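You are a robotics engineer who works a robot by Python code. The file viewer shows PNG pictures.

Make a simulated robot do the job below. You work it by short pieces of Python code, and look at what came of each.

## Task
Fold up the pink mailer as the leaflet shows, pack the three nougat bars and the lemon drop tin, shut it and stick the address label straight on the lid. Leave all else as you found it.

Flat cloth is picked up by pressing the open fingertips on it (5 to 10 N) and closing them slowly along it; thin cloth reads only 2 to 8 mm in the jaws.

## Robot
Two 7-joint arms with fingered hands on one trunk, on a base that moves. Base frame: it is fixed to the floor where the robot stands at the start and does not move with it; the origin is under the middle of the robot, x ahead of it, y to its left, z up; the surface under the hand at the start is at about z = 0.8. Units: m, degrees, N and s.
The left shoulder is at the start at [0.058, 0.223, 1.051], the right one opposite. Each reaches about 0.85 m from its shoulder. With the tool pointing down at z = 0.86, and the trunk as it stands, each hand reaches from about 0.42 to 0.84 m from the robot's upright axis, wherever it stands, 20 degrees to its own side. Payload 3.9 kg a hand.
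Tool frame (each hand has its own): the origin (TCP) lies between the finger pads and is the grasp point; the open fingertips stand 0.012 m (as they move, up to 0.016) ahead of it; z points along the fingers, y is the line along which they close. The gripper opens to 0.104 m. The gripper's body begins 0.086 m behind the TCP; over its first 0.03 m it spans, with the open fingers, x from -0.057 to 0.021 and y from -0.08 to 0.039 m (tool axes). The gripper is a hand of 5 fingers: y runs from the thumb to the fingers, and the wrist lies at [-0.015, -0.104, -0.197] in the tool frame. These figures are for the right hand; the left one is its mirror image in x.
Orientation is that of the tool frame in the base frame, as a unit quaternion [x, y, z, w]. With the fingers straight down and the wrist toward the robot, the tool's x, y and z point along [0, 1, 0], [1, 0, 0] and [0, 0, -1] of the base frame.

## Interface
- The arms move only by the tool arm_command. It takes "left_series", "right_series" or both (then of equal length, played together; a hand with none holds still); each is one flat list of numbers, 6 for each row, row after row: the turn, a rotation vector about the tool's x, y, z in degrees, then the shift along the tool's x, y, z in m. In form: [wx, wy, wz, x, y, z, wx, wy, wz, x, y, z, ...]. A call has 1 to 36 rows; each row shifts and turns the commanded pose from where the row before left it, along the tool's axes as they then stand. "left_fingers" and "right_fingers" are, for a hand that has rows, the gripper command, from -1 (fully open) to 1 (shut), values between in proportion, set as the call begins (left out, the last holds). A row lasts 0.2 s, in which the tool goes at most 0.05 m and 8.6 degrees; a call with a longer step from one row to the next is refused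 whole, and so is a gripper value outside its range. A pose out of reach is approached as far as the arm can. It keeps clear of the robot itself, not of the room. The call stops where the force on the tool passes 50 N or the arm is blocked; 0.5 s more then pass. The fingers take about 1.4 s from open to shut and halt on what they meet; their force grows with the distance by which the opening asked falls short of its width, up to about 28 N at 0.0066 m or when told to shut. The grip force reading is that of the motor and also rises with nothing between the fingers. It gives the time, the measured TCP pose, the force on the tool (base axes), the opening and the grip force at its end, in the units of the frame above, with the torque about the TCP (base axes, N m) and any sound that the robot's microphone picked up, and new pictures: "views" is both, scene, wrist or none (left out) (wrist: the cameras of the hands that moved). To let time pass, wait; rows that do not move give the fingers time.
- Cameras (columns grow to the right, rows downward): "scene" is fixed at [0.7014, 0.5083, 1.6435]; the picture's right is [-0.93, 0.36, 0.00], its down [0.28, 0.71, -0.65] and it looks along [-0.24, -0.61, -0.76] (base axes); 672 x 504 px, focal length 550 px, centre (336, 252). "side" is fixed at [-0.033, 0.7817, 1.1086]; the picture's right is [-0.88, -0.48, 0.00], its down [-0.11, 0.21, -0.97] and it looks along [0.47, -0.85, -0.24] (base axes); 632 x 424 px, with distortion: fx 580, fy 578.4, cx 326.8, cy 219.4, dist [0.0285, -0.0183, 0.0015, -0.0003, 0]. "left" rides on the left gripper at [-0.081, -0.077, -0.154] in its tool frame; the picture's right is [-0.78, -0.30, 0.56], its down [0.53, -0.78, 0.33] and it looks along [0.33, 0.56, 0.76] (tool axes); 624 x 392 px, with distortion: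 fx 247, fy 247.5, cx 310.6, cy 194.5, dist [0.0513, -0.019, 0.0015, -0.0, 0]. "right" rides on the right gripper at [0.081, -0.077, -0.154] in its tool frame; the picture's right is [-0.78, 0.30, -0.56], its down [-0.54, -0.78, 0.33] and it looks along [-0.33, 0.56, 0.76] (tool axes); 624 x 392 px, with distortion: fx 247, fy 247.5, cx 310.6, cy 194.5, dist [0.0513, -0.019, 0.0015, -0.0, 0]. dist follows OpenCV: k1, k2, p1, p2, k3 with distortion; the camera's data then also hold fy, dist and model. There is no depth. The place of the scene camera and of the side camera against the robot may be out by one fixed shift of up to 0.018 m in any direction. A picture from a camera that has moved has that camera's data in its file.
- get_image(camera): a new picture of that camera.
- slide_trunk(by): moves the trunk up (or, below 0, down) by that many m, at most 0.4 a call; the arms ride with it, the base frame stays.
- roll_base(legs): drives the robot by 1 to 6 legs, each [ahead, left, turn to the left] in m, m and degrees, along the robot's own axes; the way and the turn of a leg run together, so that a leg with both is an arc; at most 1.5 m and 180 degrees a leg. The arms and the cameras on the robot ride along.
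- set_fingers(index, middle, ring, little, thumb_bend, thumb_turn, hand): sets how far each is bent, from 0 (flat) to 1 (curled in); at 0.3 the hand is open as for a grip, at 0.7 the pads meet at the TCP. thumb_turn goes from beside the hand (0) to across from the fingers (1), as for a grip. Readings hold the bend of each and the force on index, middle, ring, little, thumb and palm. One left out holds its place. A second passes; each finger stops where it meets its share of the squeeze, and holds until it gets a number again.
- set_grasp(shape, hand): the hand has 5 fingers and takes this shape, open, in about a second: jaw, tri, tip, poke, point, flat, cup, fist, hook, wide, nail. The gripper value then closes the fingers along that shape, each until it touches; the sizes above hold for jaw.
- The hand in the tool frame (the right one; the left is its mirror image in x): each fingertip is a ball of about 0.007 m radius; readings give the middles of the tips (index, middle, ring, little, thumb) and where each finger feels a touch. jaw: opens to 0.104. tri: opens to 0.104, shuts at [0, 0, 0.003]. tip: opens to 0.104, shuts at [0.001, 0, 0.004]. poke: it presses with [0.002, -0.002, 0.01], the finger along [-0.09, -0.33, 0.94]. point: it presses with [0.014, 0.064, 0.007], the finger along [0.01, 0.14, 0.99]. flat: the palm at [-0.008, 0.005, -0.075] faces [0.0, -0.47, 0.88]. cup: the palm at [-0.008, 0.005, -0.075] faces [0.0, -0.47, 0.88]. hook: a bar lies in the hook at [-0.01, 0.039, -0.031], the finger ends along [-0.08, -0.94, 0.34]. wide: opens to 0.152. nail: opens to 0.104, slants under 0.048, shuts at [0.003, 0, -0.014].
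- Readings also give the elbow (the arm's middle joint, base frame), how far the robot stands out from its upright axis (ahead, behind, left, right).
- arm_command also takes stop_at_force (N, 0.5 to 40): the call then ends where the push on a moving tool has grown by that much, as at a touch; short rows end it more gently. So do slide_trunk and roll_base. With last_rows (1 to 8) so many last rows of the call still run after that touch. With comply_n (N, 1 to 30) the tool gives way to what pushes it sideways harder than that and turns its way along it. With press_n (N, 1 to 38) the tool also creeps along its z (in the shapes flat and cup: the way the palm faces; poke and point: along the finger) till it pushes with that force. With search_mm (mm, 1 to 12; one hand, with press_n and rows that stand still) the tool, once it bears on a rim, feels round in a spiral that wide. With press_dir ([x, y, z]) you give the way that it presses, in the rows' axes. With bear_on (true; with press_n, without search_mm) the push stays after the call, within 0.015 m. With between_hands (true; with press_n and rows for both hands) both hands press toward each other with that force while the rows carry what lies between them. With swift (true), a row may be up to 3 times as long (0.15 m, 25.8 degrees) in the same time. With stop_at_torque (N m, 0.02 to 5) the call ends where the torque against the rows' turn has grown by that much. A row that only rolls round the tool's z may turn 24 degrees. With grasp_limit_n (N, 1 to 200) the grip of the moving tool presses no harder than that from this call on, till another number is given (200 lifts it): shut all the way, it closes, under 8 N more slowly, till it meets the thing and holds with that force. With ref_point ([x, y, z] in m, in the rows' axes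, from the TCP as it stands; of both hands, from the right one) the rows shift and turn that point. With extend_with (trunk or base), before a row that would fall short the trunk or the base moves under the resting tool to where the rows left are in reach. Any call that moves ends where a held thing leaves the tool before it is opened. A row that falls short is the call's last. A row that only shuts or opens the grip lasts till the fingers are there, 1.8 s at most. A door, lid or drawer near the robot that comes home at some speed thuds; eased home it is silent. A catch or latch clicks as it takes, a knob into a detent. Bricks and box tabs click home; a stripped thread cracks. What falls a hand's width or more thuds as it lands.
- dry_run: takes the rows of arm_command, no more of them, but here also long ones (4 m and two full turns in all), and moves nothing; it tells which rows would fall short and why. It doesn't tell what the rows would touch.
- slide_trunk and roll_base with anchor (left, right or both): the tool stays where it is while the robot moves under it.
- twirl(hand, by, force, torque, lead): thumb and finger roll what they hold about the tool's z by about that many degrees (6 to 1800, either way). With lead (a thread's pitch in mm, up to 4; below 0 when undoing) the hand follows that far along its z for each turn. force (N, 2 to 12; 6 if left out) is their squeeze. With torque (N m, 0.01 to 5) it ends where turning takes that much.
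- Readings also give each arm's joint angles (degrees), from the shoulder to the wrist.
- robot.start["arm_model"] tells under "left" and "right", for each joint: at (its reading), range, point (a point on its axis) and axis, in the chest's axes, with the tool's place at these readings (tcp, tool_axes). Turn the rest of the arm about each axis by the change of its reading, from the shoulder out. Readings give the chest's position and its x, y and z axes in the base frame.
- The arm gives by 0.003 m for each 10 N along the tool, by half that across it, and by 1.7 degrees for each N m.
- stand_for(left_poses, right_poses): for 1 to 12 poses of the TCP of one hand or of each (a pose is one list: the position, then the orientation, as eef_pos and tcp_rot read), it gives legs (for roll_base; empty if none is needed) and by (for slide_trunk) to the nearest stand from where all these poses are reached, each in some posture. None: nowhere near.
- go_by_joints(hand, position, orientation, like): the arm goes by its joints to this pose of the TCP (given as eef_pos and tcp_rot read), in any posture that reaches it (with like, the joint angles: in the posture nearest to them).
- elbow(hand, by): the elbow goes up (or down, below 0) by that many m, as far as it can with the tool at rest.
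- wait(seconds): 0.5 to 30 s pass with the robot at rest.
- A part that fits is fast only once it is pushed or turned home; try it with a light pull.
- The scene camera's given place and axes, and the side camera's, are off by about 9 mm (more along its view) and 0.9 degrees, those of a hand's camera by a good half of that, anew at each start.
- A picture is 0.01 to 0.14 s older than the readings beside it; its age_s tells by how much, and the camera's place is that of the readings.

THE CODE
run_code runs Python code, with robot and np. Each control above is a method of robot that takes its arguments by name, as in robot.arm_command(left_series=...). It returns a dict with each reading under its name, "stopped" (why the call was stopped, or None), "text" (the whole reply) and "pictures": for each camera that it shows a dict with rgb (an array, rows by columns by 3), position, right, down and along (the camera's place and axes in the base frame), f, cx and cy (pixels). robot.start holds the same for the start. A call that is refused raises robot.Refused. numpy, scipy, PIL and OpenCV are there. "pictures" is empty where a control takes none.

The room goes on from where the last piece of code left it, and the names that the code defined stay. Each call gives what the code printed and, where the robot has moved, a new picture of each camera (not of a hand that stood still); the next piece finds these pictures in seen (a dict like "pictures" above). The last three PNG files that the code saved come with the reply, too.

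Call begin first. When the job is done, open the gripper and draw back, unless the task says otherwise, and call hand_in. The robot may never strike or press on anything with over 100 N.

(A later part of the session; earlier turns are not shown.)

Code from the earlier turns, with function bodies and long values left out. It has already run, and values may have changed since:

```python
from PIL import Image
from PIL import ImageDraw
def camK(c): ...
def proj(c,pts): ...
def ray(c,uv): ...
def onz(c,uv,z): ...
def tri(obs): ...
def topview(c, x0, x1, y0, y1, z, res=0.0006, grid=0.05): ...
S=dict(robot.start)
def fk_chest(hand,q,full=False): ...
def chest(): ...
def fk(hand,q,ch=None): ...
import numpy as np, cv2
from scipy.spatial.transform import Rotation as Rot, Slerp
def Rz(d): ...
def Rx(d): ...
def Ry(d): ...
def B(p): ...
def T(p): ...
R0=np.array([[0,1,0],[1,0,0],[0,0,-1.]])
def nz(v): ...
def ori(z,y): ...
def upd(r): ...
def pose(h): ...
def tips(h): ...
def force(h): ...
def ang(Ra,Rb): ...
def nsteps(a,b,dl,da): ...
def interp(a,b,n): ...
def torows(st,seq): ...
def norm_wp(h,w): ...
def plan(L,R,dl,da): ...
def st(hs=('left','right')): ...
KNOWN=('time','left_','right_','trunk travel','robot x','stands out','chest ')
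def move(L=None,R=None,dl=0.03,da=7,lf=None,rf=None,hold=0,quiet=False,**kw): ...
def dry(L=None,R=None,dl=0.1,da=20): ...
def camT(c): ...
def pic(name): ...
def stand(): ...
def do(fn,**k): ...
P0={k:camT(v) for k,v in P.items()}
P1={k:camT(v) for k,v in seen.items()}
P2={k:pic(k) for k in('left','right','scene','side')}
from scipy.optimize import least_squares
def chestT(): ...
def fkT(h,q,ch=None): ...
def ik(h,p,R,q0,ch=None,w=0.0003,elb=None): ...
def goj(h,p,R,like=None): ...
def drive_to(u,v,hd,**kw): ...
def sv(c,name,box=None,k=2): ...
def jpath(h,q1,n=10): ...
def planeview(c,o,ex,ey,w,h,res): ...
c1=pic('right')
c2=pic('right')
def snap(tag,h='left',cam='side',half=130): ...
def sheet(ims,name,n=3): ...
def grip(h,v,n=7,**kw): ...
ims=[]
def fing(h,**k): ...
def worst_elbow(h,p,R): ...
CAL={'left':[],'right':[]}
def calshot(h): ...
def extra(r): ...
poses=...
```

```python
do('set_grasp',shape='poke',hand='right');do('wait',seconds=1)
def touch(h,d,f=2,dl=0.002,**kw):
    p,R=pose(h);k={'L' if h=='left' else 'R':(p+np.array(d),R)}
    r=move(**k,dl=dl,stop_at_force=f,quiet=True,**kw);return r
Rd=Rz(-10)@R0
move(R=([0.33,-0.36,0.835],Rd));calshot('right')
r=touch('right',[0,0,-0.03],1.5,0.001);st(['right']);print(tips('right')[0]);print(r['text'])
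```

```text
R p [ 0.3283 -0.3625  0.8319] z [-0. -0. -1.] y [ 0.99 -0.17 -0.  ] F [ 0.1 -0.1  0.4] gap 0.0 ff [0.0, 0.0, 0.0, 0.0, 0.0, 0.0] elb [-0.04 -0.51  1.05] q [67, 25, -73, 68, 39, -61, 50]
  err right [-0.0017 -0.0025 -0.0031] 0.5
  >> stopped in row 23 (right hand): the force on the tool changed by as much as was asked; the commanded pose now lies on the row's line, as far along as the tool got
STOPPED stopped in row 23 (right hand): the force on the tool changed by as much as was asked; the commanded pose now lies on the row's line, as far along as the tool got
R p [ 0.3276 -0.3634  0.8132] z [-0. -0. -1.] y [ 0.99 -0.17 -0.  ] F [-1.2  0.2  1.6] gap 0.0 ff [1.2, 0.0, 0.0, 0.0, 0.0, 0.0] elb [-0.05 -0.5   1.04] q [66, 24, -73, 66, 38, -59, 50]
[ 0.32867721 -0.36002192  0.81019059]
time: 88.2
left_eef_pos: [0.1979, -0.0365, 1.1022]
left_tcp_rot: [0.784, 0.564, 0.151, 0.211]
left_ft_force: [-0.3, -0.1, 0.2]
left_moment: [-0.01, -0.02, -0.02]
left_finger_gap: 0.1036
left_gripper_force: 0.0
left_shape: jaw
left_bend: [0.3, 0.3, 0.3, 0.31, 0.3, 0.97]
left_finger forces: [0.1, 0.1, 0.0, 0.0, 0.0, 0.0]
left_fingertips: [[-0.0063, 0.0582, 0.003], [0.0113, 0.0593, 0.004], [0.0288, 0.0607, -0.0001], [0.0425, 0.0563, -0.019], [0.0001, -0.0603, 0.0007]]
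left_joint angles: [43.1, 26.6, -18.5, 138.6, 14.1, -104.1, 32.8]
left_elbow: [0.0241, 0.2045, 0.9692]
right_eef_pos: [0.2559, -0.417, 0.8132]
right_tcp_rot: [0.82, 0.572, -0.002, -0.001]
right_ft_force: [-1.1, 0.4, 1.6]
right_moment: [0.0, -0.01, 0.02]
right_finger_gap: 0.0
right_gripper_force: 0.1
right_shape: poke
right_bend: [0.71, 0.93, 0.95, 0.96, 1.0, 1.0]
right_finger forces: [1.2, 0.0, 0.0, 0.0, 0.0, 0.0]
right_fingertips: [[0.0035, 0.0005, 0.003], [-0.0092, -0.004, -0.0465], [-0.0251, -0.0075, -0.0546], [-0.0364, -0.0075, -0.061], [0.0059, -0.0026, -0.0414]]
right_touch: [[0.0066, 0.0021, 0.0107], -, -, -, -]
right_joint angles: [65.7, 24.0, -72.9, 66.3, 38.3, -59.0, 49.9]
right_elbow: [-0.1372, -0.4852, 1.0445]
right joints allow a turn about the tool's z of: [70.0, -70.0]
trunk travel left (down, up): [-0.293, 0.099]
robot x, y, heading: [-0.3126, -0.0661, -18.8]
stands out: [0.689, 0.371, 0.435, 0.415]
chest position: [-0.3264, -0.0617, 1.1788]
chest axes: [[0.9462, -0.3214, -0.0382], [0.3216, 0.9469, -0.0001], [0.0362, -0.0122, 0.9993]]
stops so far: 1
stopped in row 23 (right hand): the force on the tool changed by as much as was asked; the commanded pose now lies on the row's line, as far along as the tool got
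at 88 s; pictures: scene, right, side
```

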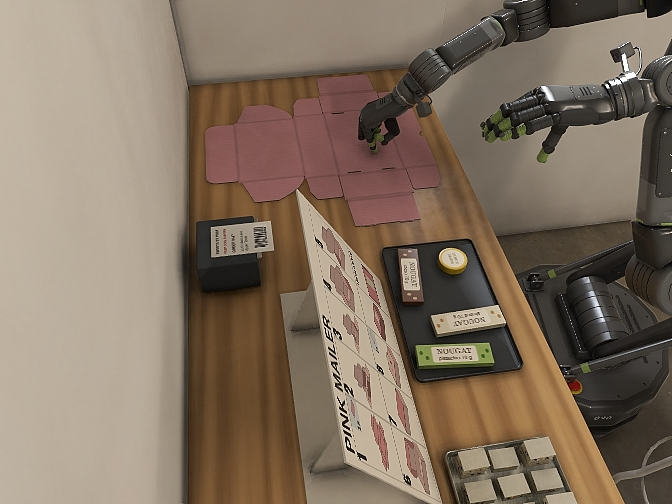

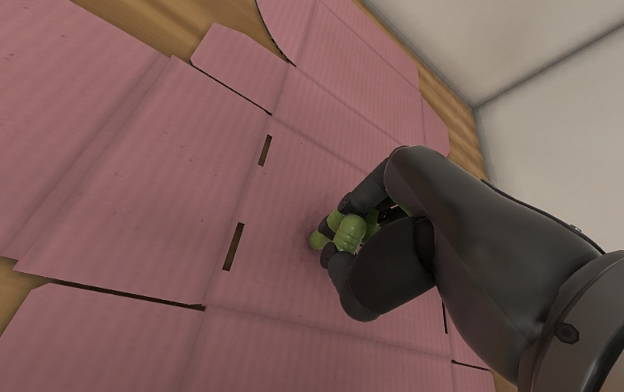

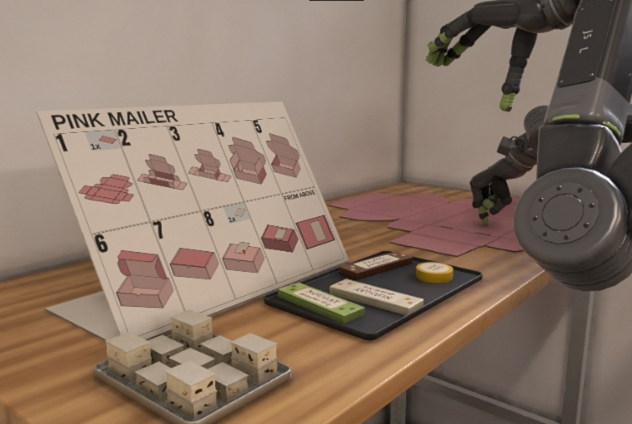

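```python
def mv(L=None,R=None,hold=2,**k): return move(L=L,R=R,hold=hold,**k)
def rel(h,d,R=None):
    p,Q=pose(h);return (p+np.array(d,float),Q if R is None else R)
mv(R=rel('right',[0,0,0.02]))
mv(R=([0.23,-0.19,0.83],Rd));calshot('right')
r=touch('right',[0,0,-0.03],1.5,0.001);st(['right']);print(tips('right')[0],S['right_touch'])
mv(R=rel('right',[0,0,0.03]))
mv(R=([0.28,-0.3,0.9],Rz(20)@Ry(-10)@R0));calshot('right')
mv(R=([0.30,-0.5,0.92],Rz(-10)@Rx(15)@R0));calshot('right')
mv(R=([0.30,-0.5,1.0],Rz(-20)@Rx(-15)@R0));calshot('right')
```

```text
R p [ 0.3271 -0.3649  0.8331] z [-0. -0. -1.] y [ 0.99 -0.17 -0.  ] F [-0.3 -0.1  0.6] gap 0.0 ff [0.1, 0.0, 0.0, 0.0, 0.1, 0.0] elb [-0.04 -0.5   1.05] q [67, 25, -72, 68, 39, -61, 49]
R p [ 0.2305 -0.1868  0.8315] z [-0. -0. -1.] y [ 0.98 -0.18 -0.  ] F [-0.  -0.3  0.5] gap 0.0 ff [0.0, 0.1, 0.0, 0.0, 0.0, 0.0] elb [-0.03 -0.44  1.02] q [63, 14, -78, 89, 26, -83, 74]
  err right [0.0005 0.0032 0.0015] 0.4
  >> stopped in row 23 (right hand): the force on the tool changed by as much as was asked; the commanded pose now lies on the row's line, as far along as the tool got
STOPPED stopped in row 23 (right hand): the force on the tool changed by as much as was asked; the commanded pose now lies on the row's line, as far along as the tool got
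R p [ 0.2299 -0.1888  0.8116] z [-0. -0. -1.] y [ 0.98 -0.18 -0.  ] F [ 0.8 -0.4  0.4] gap 0.0 ff [0.0, 0.0, 0.0, 0.1, 0.0, 0.0] elb [-0.04 -0.44  1.01] q [61, 13, -78, 86, 24, -80, 74]
[ 0.22911314 -0.18657779  0.80890042] [[0.0066, 0.0021, 0.0107], None, None, None, None]
R p [ 0.2292 -0.1876  0.8403] z [-0. -0. -1.] y [ 0.98 -0.18 -0.  ] F [0.6 0.1 0.5] gap 0.0 ff [0.0, 0.0, 0.0, 0.0, 0.0, 0.0] elb [-0.03 -0.45  1.02] q [63, 13, -76, 89, 26, -84, 73]
R p [ 0.2817 -0.3019  0.9004] z [ 0.17  0.07 -0.98] y [0.92 0.34 0.18] F [0.9 0.1 0.8] gap 0.0 ff [0.0, 0.1, 0.0, 0.0, 0.0, 0.1] elb [-0.08 -0.56  1.07] q [68, 36, -73, 91, 48, -50, 32]
  err right [ 0.0017 -0.0019  0.0004] 0.5
R p [ 0.3009 -0.4997  0.9219] z [ 0.04  0.25 -0.97] y [ 0.98 -0.17 -0.  ] F [-0.3  1.   0.6] gap 0.0 ff [0.0, 0.0, 0.0, 0.0, 0.1, 0.0] elb [-0.11 -0.6   1.1 ] q [71, 46, -66, 73, 69, -54, 31]
  err right [0.0009 0.0003 0.0019] 0.2
R p [ 0.3002 -0.4996  0.9984] z [-0.09 -0.25 -0.97] y [ 0.94 -0.35  0.  ] F [-0.3  0.   0.9] gap 0.0 ff [0.1, 0.0, 0.0, 0.0, 0.0, 0.0] elb [-0.05 -0.56  1.15] q [86, 36, -76, 76, 46, -84, 45]
at 106 s; pictures: scene, right, side
```

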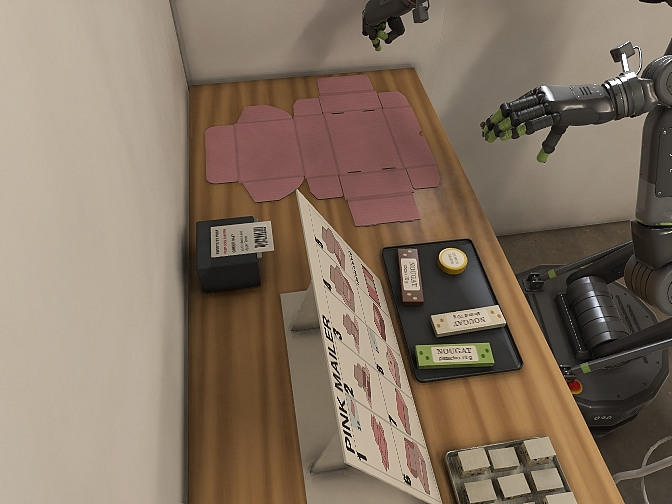

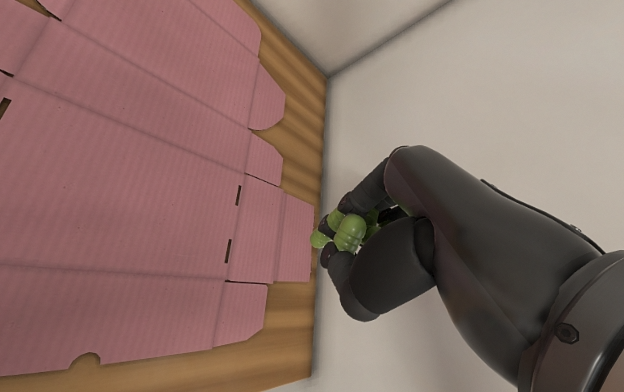

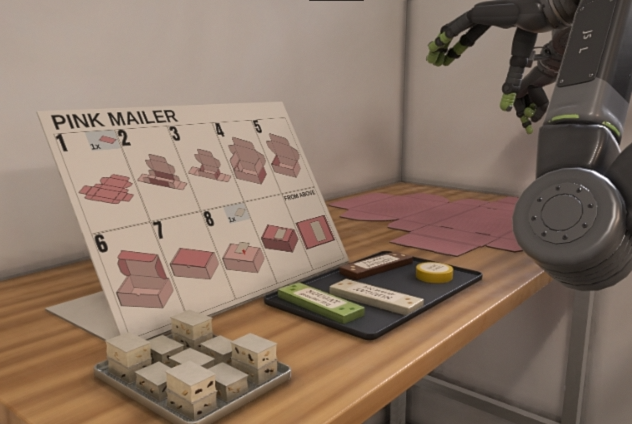

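```python
mv(R=([0.33,-0.58,1.12],Rz(-20)@Ry(-20)@R0))
for p,R in [([0.28,-0.2,1.0],Rz(-20)@R0),([0.33,-0.28,0.92],Rz(-35)@R0),([0.36,-0.25,0.9],Rz(-5)@R0),([0.25,-0.3,0.87],Rz(-45)@Ry(-15)@R0),([0.28,-0.25,0.95],Rz(-30)@Rx(20)@R0)]:
    mv(L=(p,R));calshot('left')
sheet([Image.fromarray(c['rgb']) for c in CAL['left']],'a.png',2)
```

```text
R p [ 0.3293 -0.5811  1.12  ] z [ 0.32 -0.11 -0.94] y [ 0.89 -0.32  0.34] F [-0.2 -0.5 -0.1] gap 0.0 ff [0.0, 0.1, 0.0, 0.1, 0.1, 0.0] elb [-0.11 -0.61  1.17] q [88, 49, -66, 77, 48, -65, 40]
L p [ 0.276  -0.2015  1.0009] z [-0. -0. -1.] y [ 0.94 -0.34 -0.  ] F [-0.1 -0.8  0.1] gap 0.1036 ff [0.0, 0.0, 0.1, 0.0, 0.0, 0.0] elb [0.07 0.09 1.05] q [68, 9, -49, 86, 32, -93, 39]
  err left [-0.004  -0.0015  0.0009] 0.1
L p [ 0.3301 -0.2778  0.9202] z [ 0. -0. -1.] y [ 0.82 -0.57  0.  ] F [-0.7 -0.3  0.5] gap 0.1036 ff [0.1, 0.1, 0.1, 0.0, 0.0, 0.0] elb [0.06 0.02 1.06] q [69, -2, -54, 56, 38, -68, 19]
  err left [0.0001 0.0022 0.0002] 0.3
L p [ 0.3591 -0.25    0.8987] z [-0.  0. -1.] y [ 1.   -0.09 -0.  ] F [0.7 0.1 0.2] gap 0.1036 ff [0.0, 0.0, 0.0, 0.0, 0.0, 0.0] elb [0.07 0.01 1.1 ] q [78, -2, -75, 48, 39, -69, 56]
L p [ 0.2506 -0.298   0.8705] z [ 0.18 -0.18 -0.97] y [ 0.68 -0.69  0.25] F [0.7 0.  0.3] gap 0.1036 ff [0.0, 0.0, 0.0, 0.1, 0.0, 0.0] elb [0.06 0.11 1.05] q [68, 14, -81, 83, 33, -47, 44]
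  err left [0.0006 0.002  0.0005] 0.3
L p [ 0.2803 -0.2512  0.9501] z [ 0.18  0.29 -0.94] y [ 0.87 -0.5   0.01] F [-0.2 -0.9  0.1] gap 0.1036 ff [0.0, 0.0, 0.1, 0.0, 0.1, 0.0] elb [0.08 0.05 1.13] q [83, 4, -83, 76, 40, -82, 44]
at 121 s; pictures: scene, right, left, side, a.png
```

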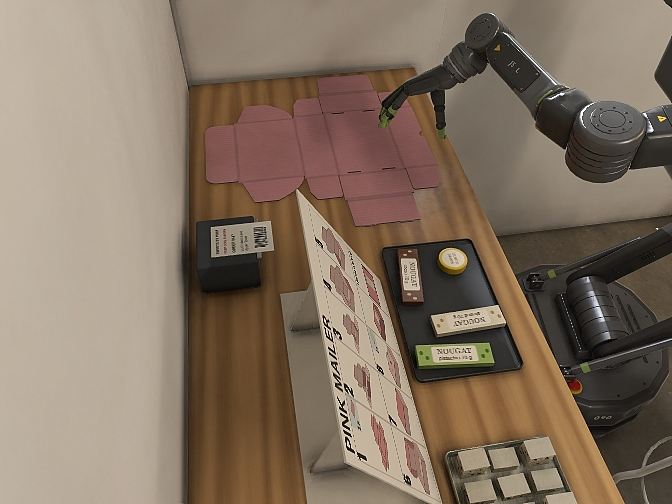

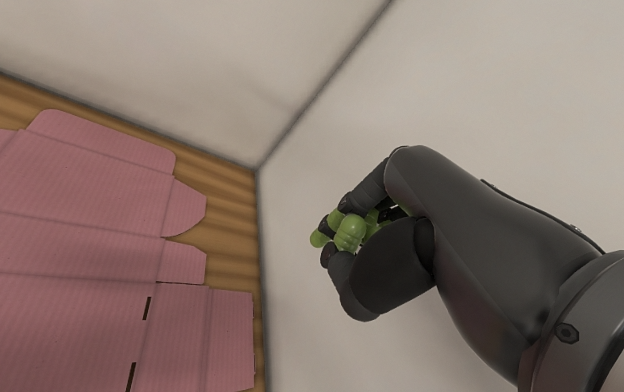

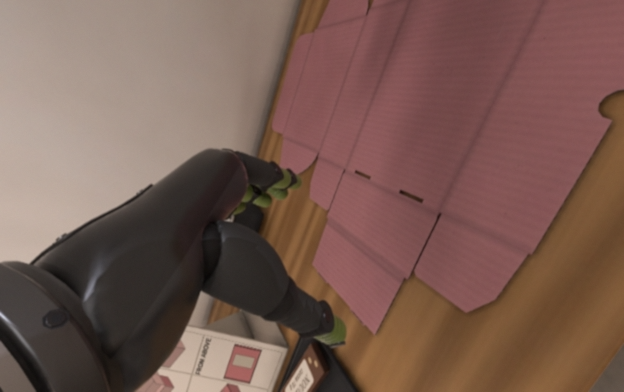

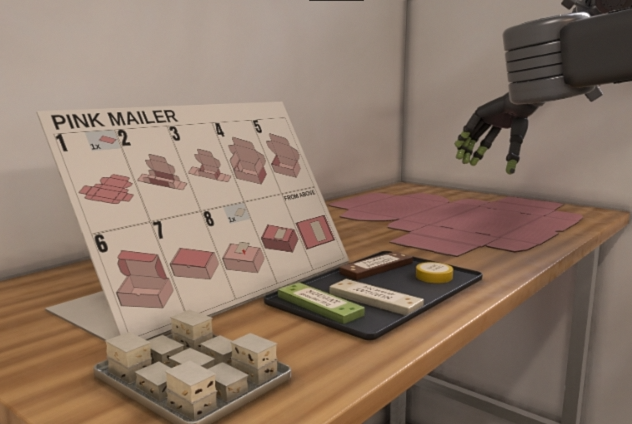

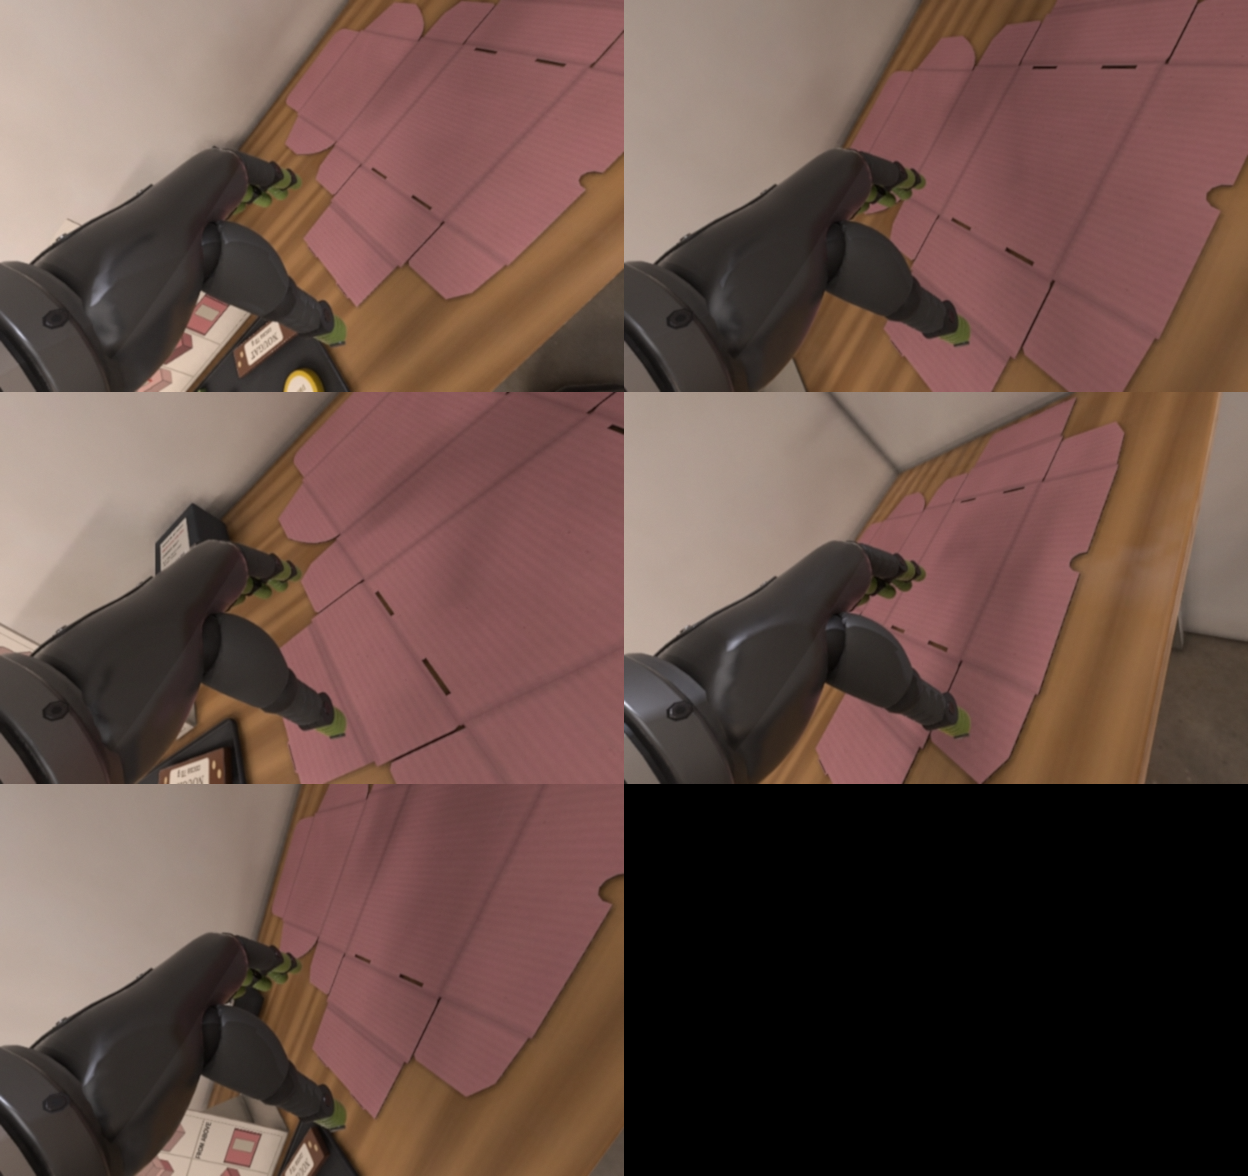

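```python
topview(CAL['right'][3],0.25,0.75,-0.55,-0.13,0.8025,res=0.0004,grid=0.02).save('a.png')
topview(CAL['right'][5],0.18,0.46,-0.36,-0.1,0.8025,res=0.00025,grid=0.02).save('b.png')
topview(CAL['right'][-1],0.18,0.7,-0.74,-0.3,0.8025,res=0.0004,grid=0.02).save('c.png')
print(len(CAL['right']))
```

```text
9
at 121 s; pictures: a.png, b.png, c.png
```

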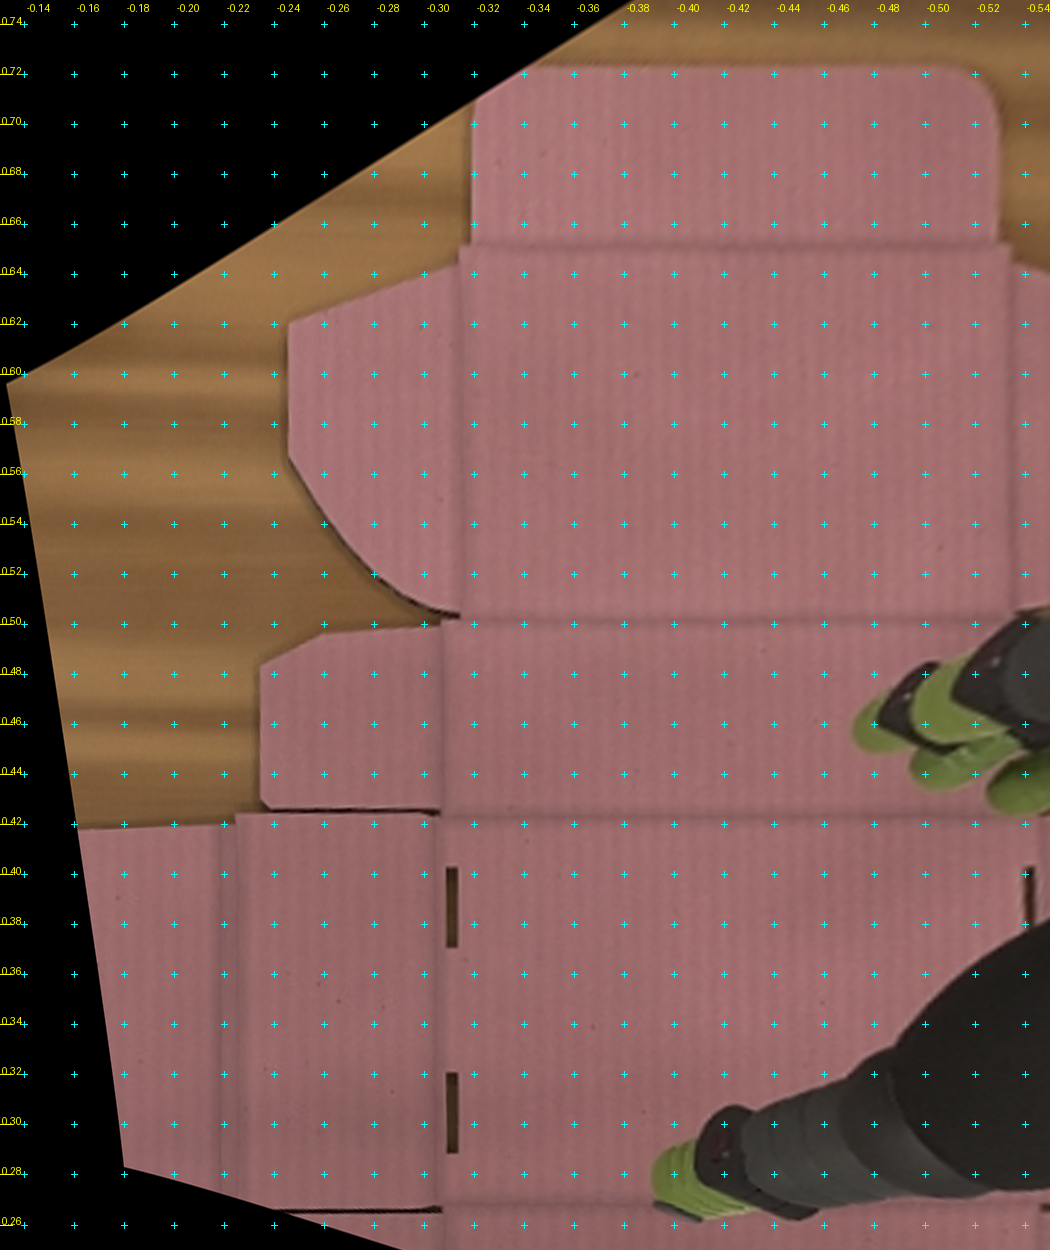

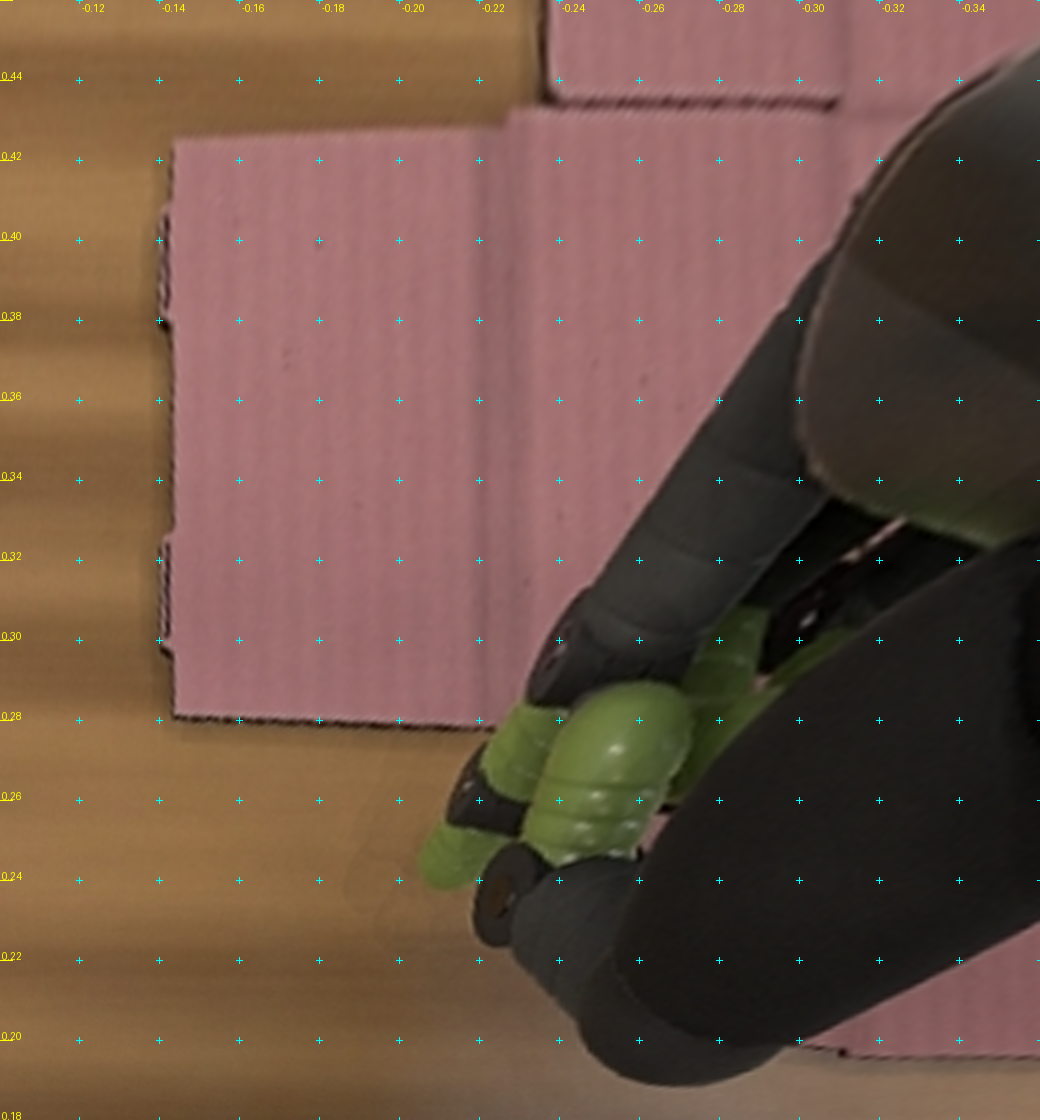

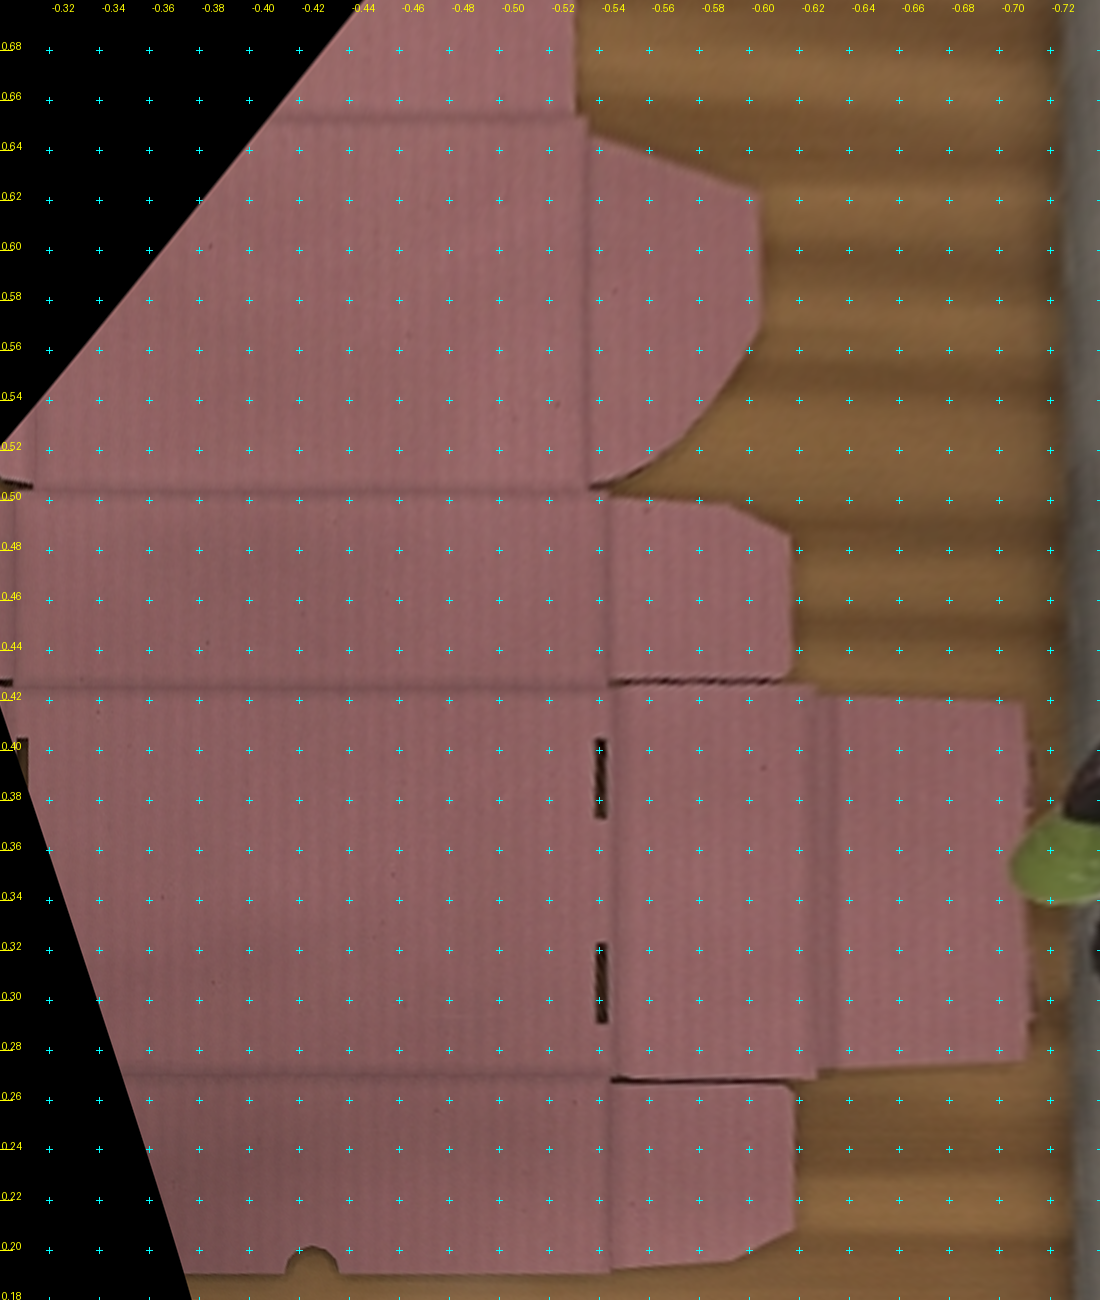

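```python
lib3=r'''
# box model; box frame: a (depth), b (left), z up; origin at base centre, mid-thickness
ZB=0.8018
def H4(R=np.eye(3),t=(0,0,0)):
    M=np.eye(4);M[:3,:3]=R;M[:3,3]=t;return M
def ap(M,p): p=np.atleast_2d(np.asarray(p,float));return p@M[:3,:3].T+M[:3,3]
# each panel frame: x outward from its crease, y along the crease, z = inner face normal
def child(t,yaw,angle): return H4(Rz(yaw),t)@H4(Ry(-angle))
EAR=[(0,0.004),(0.069,0.004),(0.0725,0.0075),(0.0725,0.060),(0.0475,0.0735),(0,0.0765)]
WING=[(0,0.003),(0.008,0.004),(0.017,0.0075),(0.035,0.020),(0.052,0.039),(0.069,0.066),(0.069,0.119),(0,0.143)]
def P2D(l): return np.array([(x,y,0.) for x,y in l])
ANG0=dict(F=0,K=0,eFL=0,eFR=0,eKL=0,eKR=0,L=0,R=0,L1=0,L2=0,R1=0,R2=0,lid=0,wL=0,wR=0,tuck=0)
def panels(bx):
    g=dict(ANG0);g.update(bx)
    M0=H4(Rz(g['yaw'])@Ry(g.get('pitch',0))@Rx(g.get('roll',0)),(g['u'],g['v'],g.get('z',ZB)));o={}
    o['base']=(M0,P2D([(-.0775,-.1205),(.0775,-.1205),(.0775,.1205),(-.0775,.1205)]))
    MF=M0@child((-.0775,0,0),180,g['F']);MK=M0@child((.0775,0,0),0,g['K'])
    notch=[(0.079-0.011*np.sin(t),-0.011*np.cos(t)) for t in np.linspace(0,np.pi,7)]
    o['F']=(MF,P2D([(0,-.1185),(.079,-.1185)]+notch+[(.079,.1185),(0,.1185)]))
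    o['K']=(MK,P2D([(0,-.1185),(.079,-.1185),(.079,.1185),(0,.1185)]))
    for nm,M,s in(('eFL',MF,-1),('eFR',MF,1),('eKL',MK,1),('eKR',MK,-1)):
        o[nm]=(M@child((0,s*.1185,0),90*s,g[nm]),P2D([(x,-s*y) for x,y in EAR]))
    for nm,s in(('L',1),('R',-1)):
        M=M0@child((0,s*.1205,0),90*s,g[nm]);o[nm]=(M,P2D([(0,-.079),(.0805,-.079),(.0805,.079),(0,.079)]))
        M=M@child((.0805,0,0),0,g[nm+'1']);o[nm+'1']=(M,P2D([(0,-.075),(.0065,-.075),(.0065,.075),(0,.075)]))
        M=M@child((.0065,0,0),0,g[nm+'2']);o[nm+'2']=(M,P2D([(0,-.075),(.0765,-.0725),(.0765,-.056),(.079,-.054),(.079,-.028),(.0765,-.026),(.0765,.026),(.079,.028),(.079,.054),(.0765,.056),(.0765,.0725),(0,.075)]))
    ML=MK@child((.079,0,0),0,g['lid']);o['lid']=(ML,P2D([(0,-.1105),(.1495,-.1105),(.1495,.1105),(0,.1105)]))
    for nm,s in(('wL',1),('wR',-1)):
        o[nm]=(ML@child((0,s*.1105,0),90*s,g[nm]),P2D([(x,-s*y) for x,y in WING]))
    cr=[(0.052+0.02*np.sin(t),-0.086-0.02*np.cos(t)) for t in np.linspace(0,np.pi/2,4)]
    o['tuck']=(ML@child((.1495,0,0),0,g['tuck']),P2D([(0,-.106)]+cr+[(x,-y) for x,y in cr[::-1]]+[(0,.106)]))
    return o
SLOTS=[P2D([(sa*.025,sb*.1125),(sa*.057,sb*.1125),(sa*.057,sb*.117),(sa*.025,sb*.117)]) for sa in(1,-1) for sb in(1,-1)]
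def pt(bx,name,x,y,z=0): return ap(panels(bx)[name][0],[x,y,z])[0]
CORR={k:np.zeros(6) for k in('left','right','scene','side')}
def corr(c,d):
    R=np.array([c['right'],c['down'],c['along']]);U,_,Vt=np.linalg.svd(R);R=U@Vt
    e=dict(c);e['position']=np.array(c['position'])+np.array(d[3:])@R
    R=Rot.from_rotvec(d[:3]).as_matrix()@R;e['right'],e['down'],e['along']=R;return e
def cam(name):
    c=corr(pic(name),CORR[name]);c['name']=name;return c
def overlay(c,bx,k=2,box=None,only=None,pts=None,col=(0,255,255)):
    im=Image.fromarray(c['rgb']);x0,y0=0,0
    if box: im=im.crop(box);x0,y0=box[:2]
    im=im.resize((int(im.width*k),int(im.height*k)),Image.LANCZOS);D=ImageDraw.Draw(im)
    def line(P,cl):
        Q=np.concatenate([np.linspace(P[i],P[(i+1)%len(P)],6) for i in range(len(P))]);uv=proj(c,Q)
        for a,b in zip(uv[:-1],uv[1:]):
            if a[0]>-5e3 and b[0]>-5e3: D.line([tuple((a+.5-[x0,y0])*k),tuple((b+.5-[x0,y0])*k)],fill=cl)
    if bx:
        ps=panels(bx)
        for n,(M,P) in ps.items():
            if only is None or n in only: line(ap(M,P),col)
        if only is None or 'base' in only:
            for s in SLOTS: line(ap(ps['base'][0],s),col)
    if pts is not None:
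        for q in proj(c,pts):
            x,y=(q+.5-[x0,y0])*k;D.ellipse([x-3,y-3,x+3,y+3],outline=(255,255,0))
    return im
def pinkness(rgb):
    f=rgb.astype(np.float32)+4
    return f
'''
open('lib3.py','w').write(lib3);exec(lib3)
BX=dict(u=0.347,v=-0.425,yaw=0)
for nm,c in(('r',CAL['right'][3]),('l',CAL['left'][0]),('s',P2['scene']),('d',P2['side'])):
    for q in([0.35,-0.4,0.8],[0.6,-0.18,0.8],[0.22,-0.18,0.8],[0.5,-0.18,0.8]):
        uv=proj(c,q)[0].astype(int)
        if 0<=uv[0]<624 and 0<=uv[1]<392: print(nm,q,c['rgb'][uv[1]-1:uv[1]+2,uv[0]-1:uv[0]+2].mean((0,1)).round())
sheet([overlay(c,BX,k=1.1) for c in(CAL['right'][0],CAL['right'][4],CAL['left'][0],CAL['left'][3])],'a.png',2)
```

```text
r [0.35, -0.4, 0.8] [159. 109. 110.]
r [0.6, -0.18, 0.8] [153. 114.  74.]
r [0.5, -0.18, 0.8] [129.  94.  60.]
l [0.35, -0.4, 0.8] [136.  88.  87.]
l [0.6, -0.18, 0.8] [49. 36. 35.]
l [0.22, -0.18, 0.8] [109.  76.  49.]
l [0.5, -0.18, 0.8] [130.  90.  55.]
s [0.35, -0.4, 0.8] [152. 101.  98.]
s [0.6, -0.18, 0.8] [141. 132. 120.]
s [0.22, -0.18, 0.8] [118.  94.  73.]
s [0.5, -0.18, 0.8] [181. 167. 146.]
d [0.35, -0.4, 0.8] [151.  99.  98.]
d [0.6, -0.18, 0.8] [147.  91.  87.]
d [0.22, -0.18, 0.8] [123.  95.  75.]
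d [0.5, -0.18, 0.8] [131.  94.  65.]
at 121 s; pictures: a.png
```

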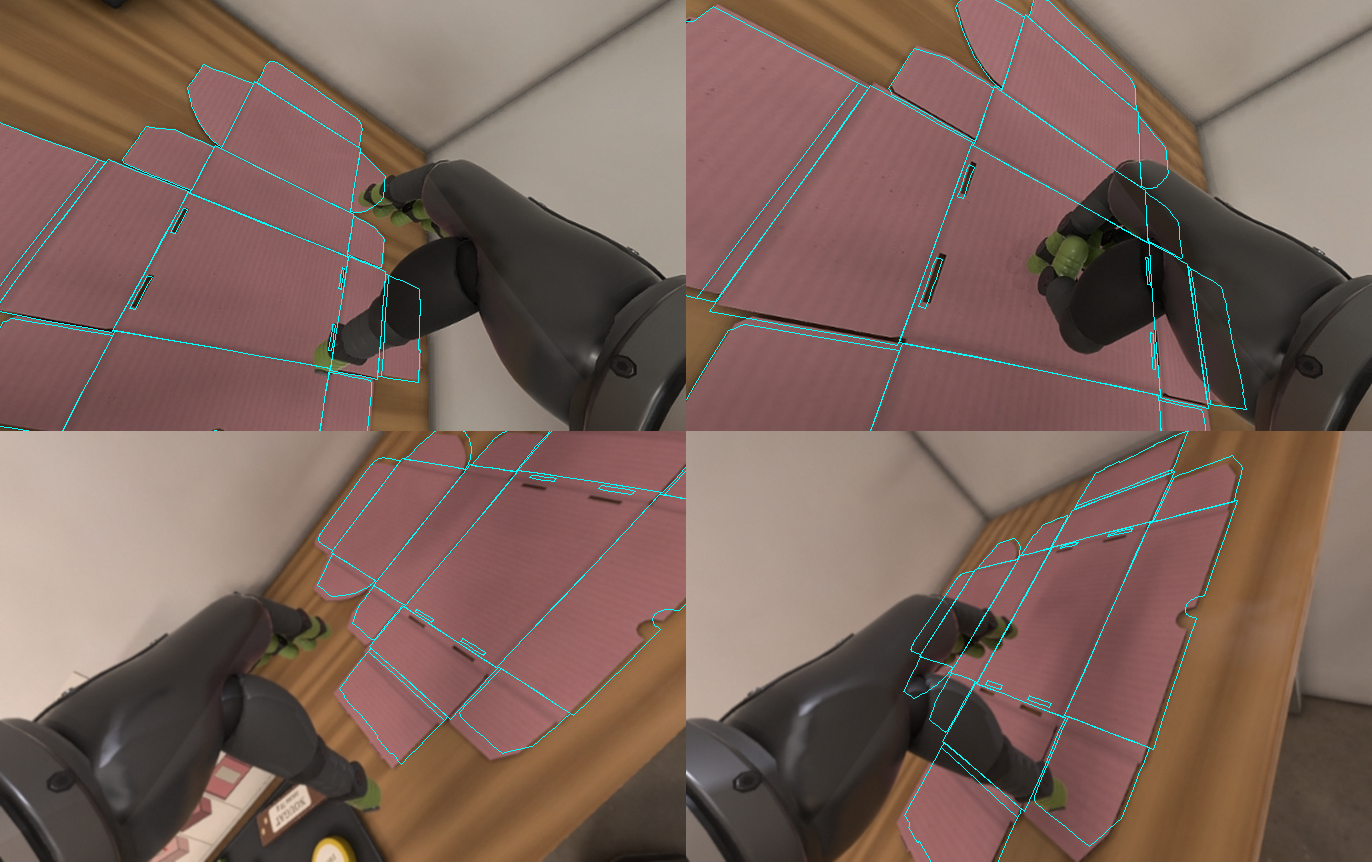

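```python
from scipy import ndimage as ndi
def pinkmask(rgb):
    f=cv2.GaussianBlur(rgb.astype(np.float32),(0,0),0.6)+1;R_,G_,B_=f[...,0],f[...,1],f[...,2]
    return (R_/G_>1.27)&(B_/G_>0.85)&(R_>75)
res=0.00025
def toPix(p): return np.c_[(p[:,1]+0.32)/res,(p[:,0]+0.2)/res]
mask=np.zeros((int(0.62/res),int(0.64/res)),np.uint8)
for n,(M,Pp) in panels(dict(u=0,v=0,yaw=0)).items(): cv2.fillPoly(mask,[np.round(toPix(ap(M,Pp))).astype(np.int32)],1)
for s in SLOTS: cv2.fillPoly(mask,[np.round(toPix(s)).astype(np.int32)],0)
SD=(ndi.distance_transform_edt(1-mask)-ndi.distance_transform_edt(mask))*res
def edgepts(c):
    m=pinkmask(c['rgb']);m=ndi.binary_opening(m,iterations=2)
    f=c['rgb'].astype(float);dark=(f.max(2)<85)&(f[...,0]<f[...,1]*1.3)|(f[...,1]>f[...,0]*1.0)
    hand=ndi.binary_dilation(ndi.binary_opening(dark,iterations=3),iterations=12)
    ex=m[:,1:]!=m[:,:-1];ey=m[1:]!=m[:-1]
    y,x=np.nonzero(ex);a=np.c_[x+.5,y];y,x=np.nonzero(ey);b=np.c_[x,y+.5];q=np.r_[a,b]
    ok=~hand[q[:,1].astype(int),q[:,0].astype(int)]&(q[:,0]>4)&(q[:,1]>4)&(q[:,0]<m.shape[1]-5)&(q[:,1]<m.shape[0]-5)
    return q[ok][::2]
obs=[('right',c) for c in CAL['right']+[P0['right'],P1['right'],P2['right']]]+[('left',c) for c in CAL['left']+[P0['left'],P1['left'],P2['left']]]+[('scene',P2['scene'])]
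E=[edgepts(c) for n,c in obs];print([len(e) for e in E])
names=['right','left','scene']
def resid(x,sep=False):
    o=[]
    for (n,c),e in zip(obs,E):
        i=names.index(n);cc=corr(c,x[3+6*i:9+6*i]);p=onz(cc,e,0.8025)
        q=(p-[x[0],x[1],0])@Rz(np.degrees(x[2]));px=toPix(q)
        d=ndi.map_coordinates(SD,[px[:,1],px[:,0]],order=1,mode='nearest')
        rng=np.linalg.norm(p-cc['position'],axis=1);o.append(d/np.maximum(rng/c['f'],0.001))
    if sep: return o
    pr=np.concatenate([np.r_[x[3+6*i:6+6*i]/0.012,x[6+6*i:9+6*i]/0.008] for i in range(3)])*2
    return np.r_[np.concatenate(o),pr]
x=np.zeros(21);x[:2]=0.347,-0.425
for fs in(6,2,0.8):
    s=least_squares(resid,x,loss='cauchy',f_scale=fs,x_scale=0.001,diff_step=None,max_nfev=25);x=s.x
    print(x[:2].round(4),np.degrees(x[2]).round(2),[(np.degrees(x[3+6*i:6+6*i]).round(2),x[6+6*i:9+6*i].round(4)) for i in range(3)])
print([round(float(np.median(np.abs(r))),2) for r in resid(x,True)])
for i,n in enumerate(names): CORR[n]=x[3+6*i:9+6*i].copy()
BX=dict(u=x[0],v=x[1],yaw=np.degrees(x[2]))
sheet([overlay(corr(c,CORR[n]),BX,k=1.1) for n,c in(('right',CAL['right'][0]),('right',CAL['right'][4]),('left',CAL['left'][0]),('left',CAL['left'][3]))],'a.png',2)
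sheet([overlay(corr(P2['scene'],CORR['scene']),BX,k=3,box=(190,60,460,240)),overlay(P2['side'],BX,k=3,box=(320,130,590,310))],'b.png',1)
```

```text
[732, 734, 713, 754, 1023, 440, 687, 818, 554, 761, 646, 471, 800, 796, 563, 686, 791, 632, 666, 731, 774]
[ 0.3478 -0.4161] -0.34 [(array([-0.02, -0.03, -0.56]), array([-0.0084, -0.0016, -0.0044])), (array([ 0.27, -0.18,  0.28]), array([ 0.0015, -0.0029, -0.002 ])), (array([1.49, 1.77, 1.97]), array([ 0.0435, -0.0203, -0.0567]))]
[ 0.3477 -0.4162] -0.21 [(array([-0.09,  0.01, -0.48]), array([-0.0083, -0.0011, -0.0046])), (array([ 0.14, -0.13,  0.2 ]), array([ 0.002 , -0.0024, -0.0018])), (array([0.13, 0.17, 1.35]), array([-0.0016,  0.0083, -0.0213]))]
[ 0.3478 -0.416 ] -0.21 [(array([-0.1 , -0.01, -0.5 ]), array([-0.0084, -0.0011, -0.0047])), (array([ 0.1 , -0.12,  0.2 ]), array([ 0.0019, -0.0018, -0.0016])), (array([-0.02, -0.08,  1.25]), array([-0.0083,  0.0115, -0.0179]))]
[0.5, 0.56, 0.67, 0.61, 0.48, 1.86, 0.47, 0.5, 0.9, 0.46, 0.44, 0.51, 0.59, 0.57, 0.93, 0.52, 0.65, 1.13, 1.52, 23.27, 0.76]
at 121 s; pictures: a.png, b.png
```

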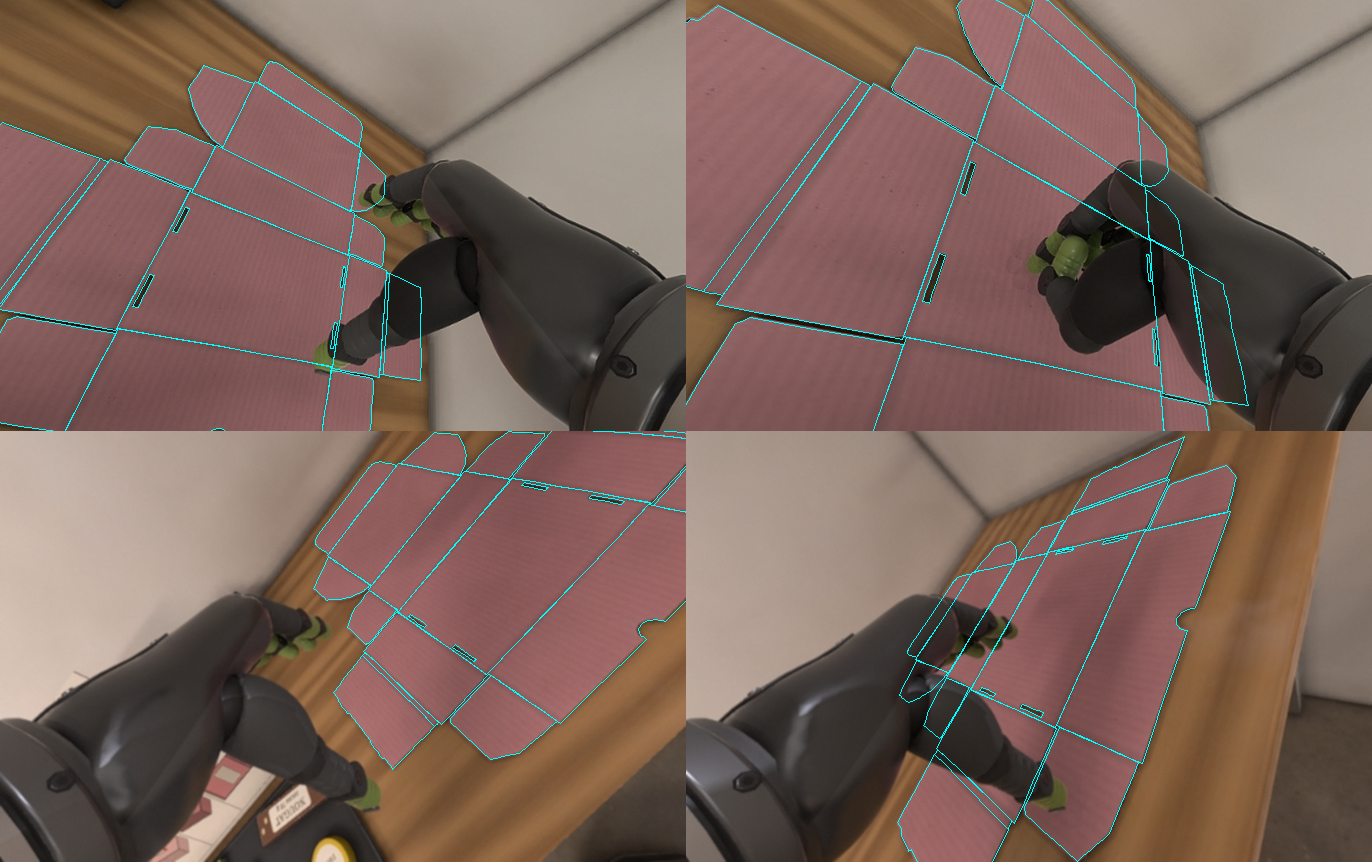

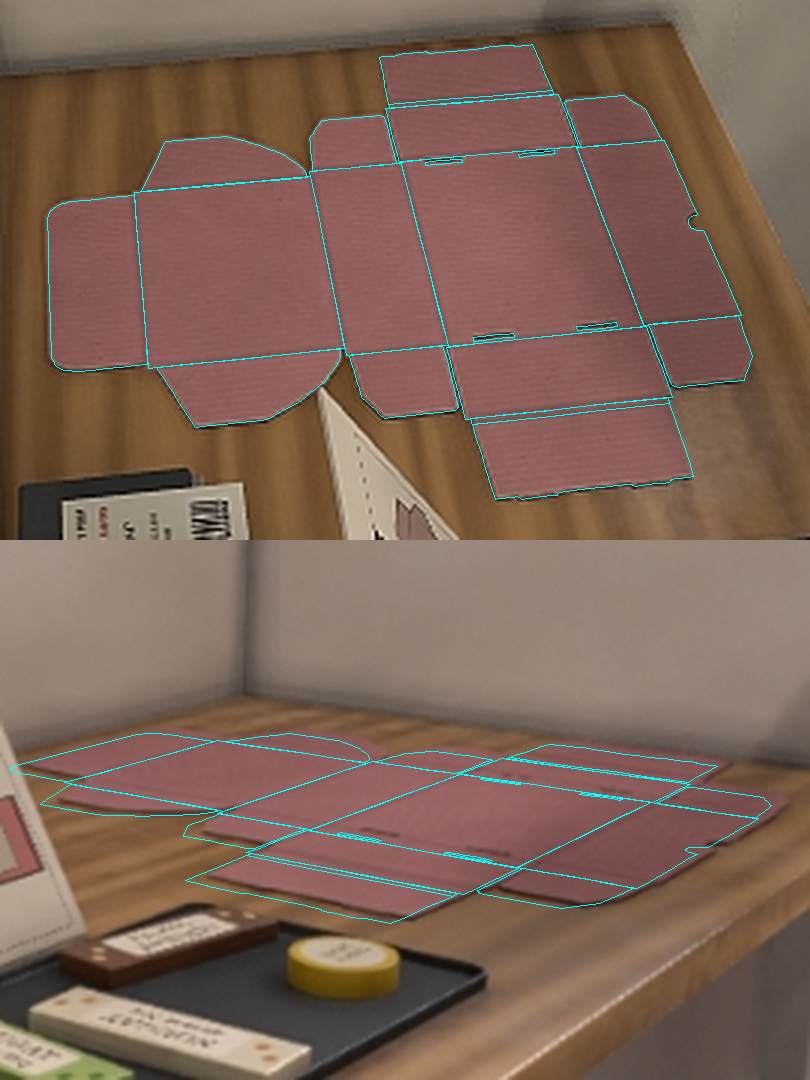

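```python
c=P2['side'];e=edgepts(c);e=e[(e[:,0]>335)&(e[:,1]>185)&(e[:,1]<262)&~((e[:,0]<345)&(e[:,1]>212))]
# leaflet corners from the corrected right camera
cc=[corr(c1,CORR['right']),corr(c2,CORR['right'])]
def rs(d):
    k=corr(c,d);p=onz(k,e,0.8025);q=(p-[BX['u'],BX['v'],0])@Rz(BX['yaw']);px=toPix(q)
    dd=ndi.map_coordinates(SD,[px[:,1],px[:,0]],order=1,mode='nearest')
    return np.r_[dd/0.005,d[:3]/0.012*2,d[3:]/0.01*2]
d=np.zeros(6)
for fs in(4,1): d=least_squares(rs,d,loss='cauchy',f_scale=fs,x_scale=0.001).x
print(np.degrees(d[:3]),d[3:]);CORR['side']=d
do('wait',seconds=0.5)
ims=[overlay(cam('side'),BX,k=2.5,box=(330,60,600,280),pts=np.r_[tips('left'),tips('right')]),overlay(cam('scene'),BX,k=2.5,box=(250,20,520,240),pts=np.r_[tips('left'),tips('right')]),
 overlay(cam('left'),None,k=2.5,box=(180,140,450,360),pts=tips('left')),overlay(cam('right'),None,k=2.5,box=(220,120,490,340),pts=tips('right'))]
sheet(ims,'a.png',2)
```

```text
[ 0.15152926  0.20426776 -0.06935746] [-0.00852893 -0.00061487  0.00267443]
at 121 s; pictures: scene, side, a.png
```

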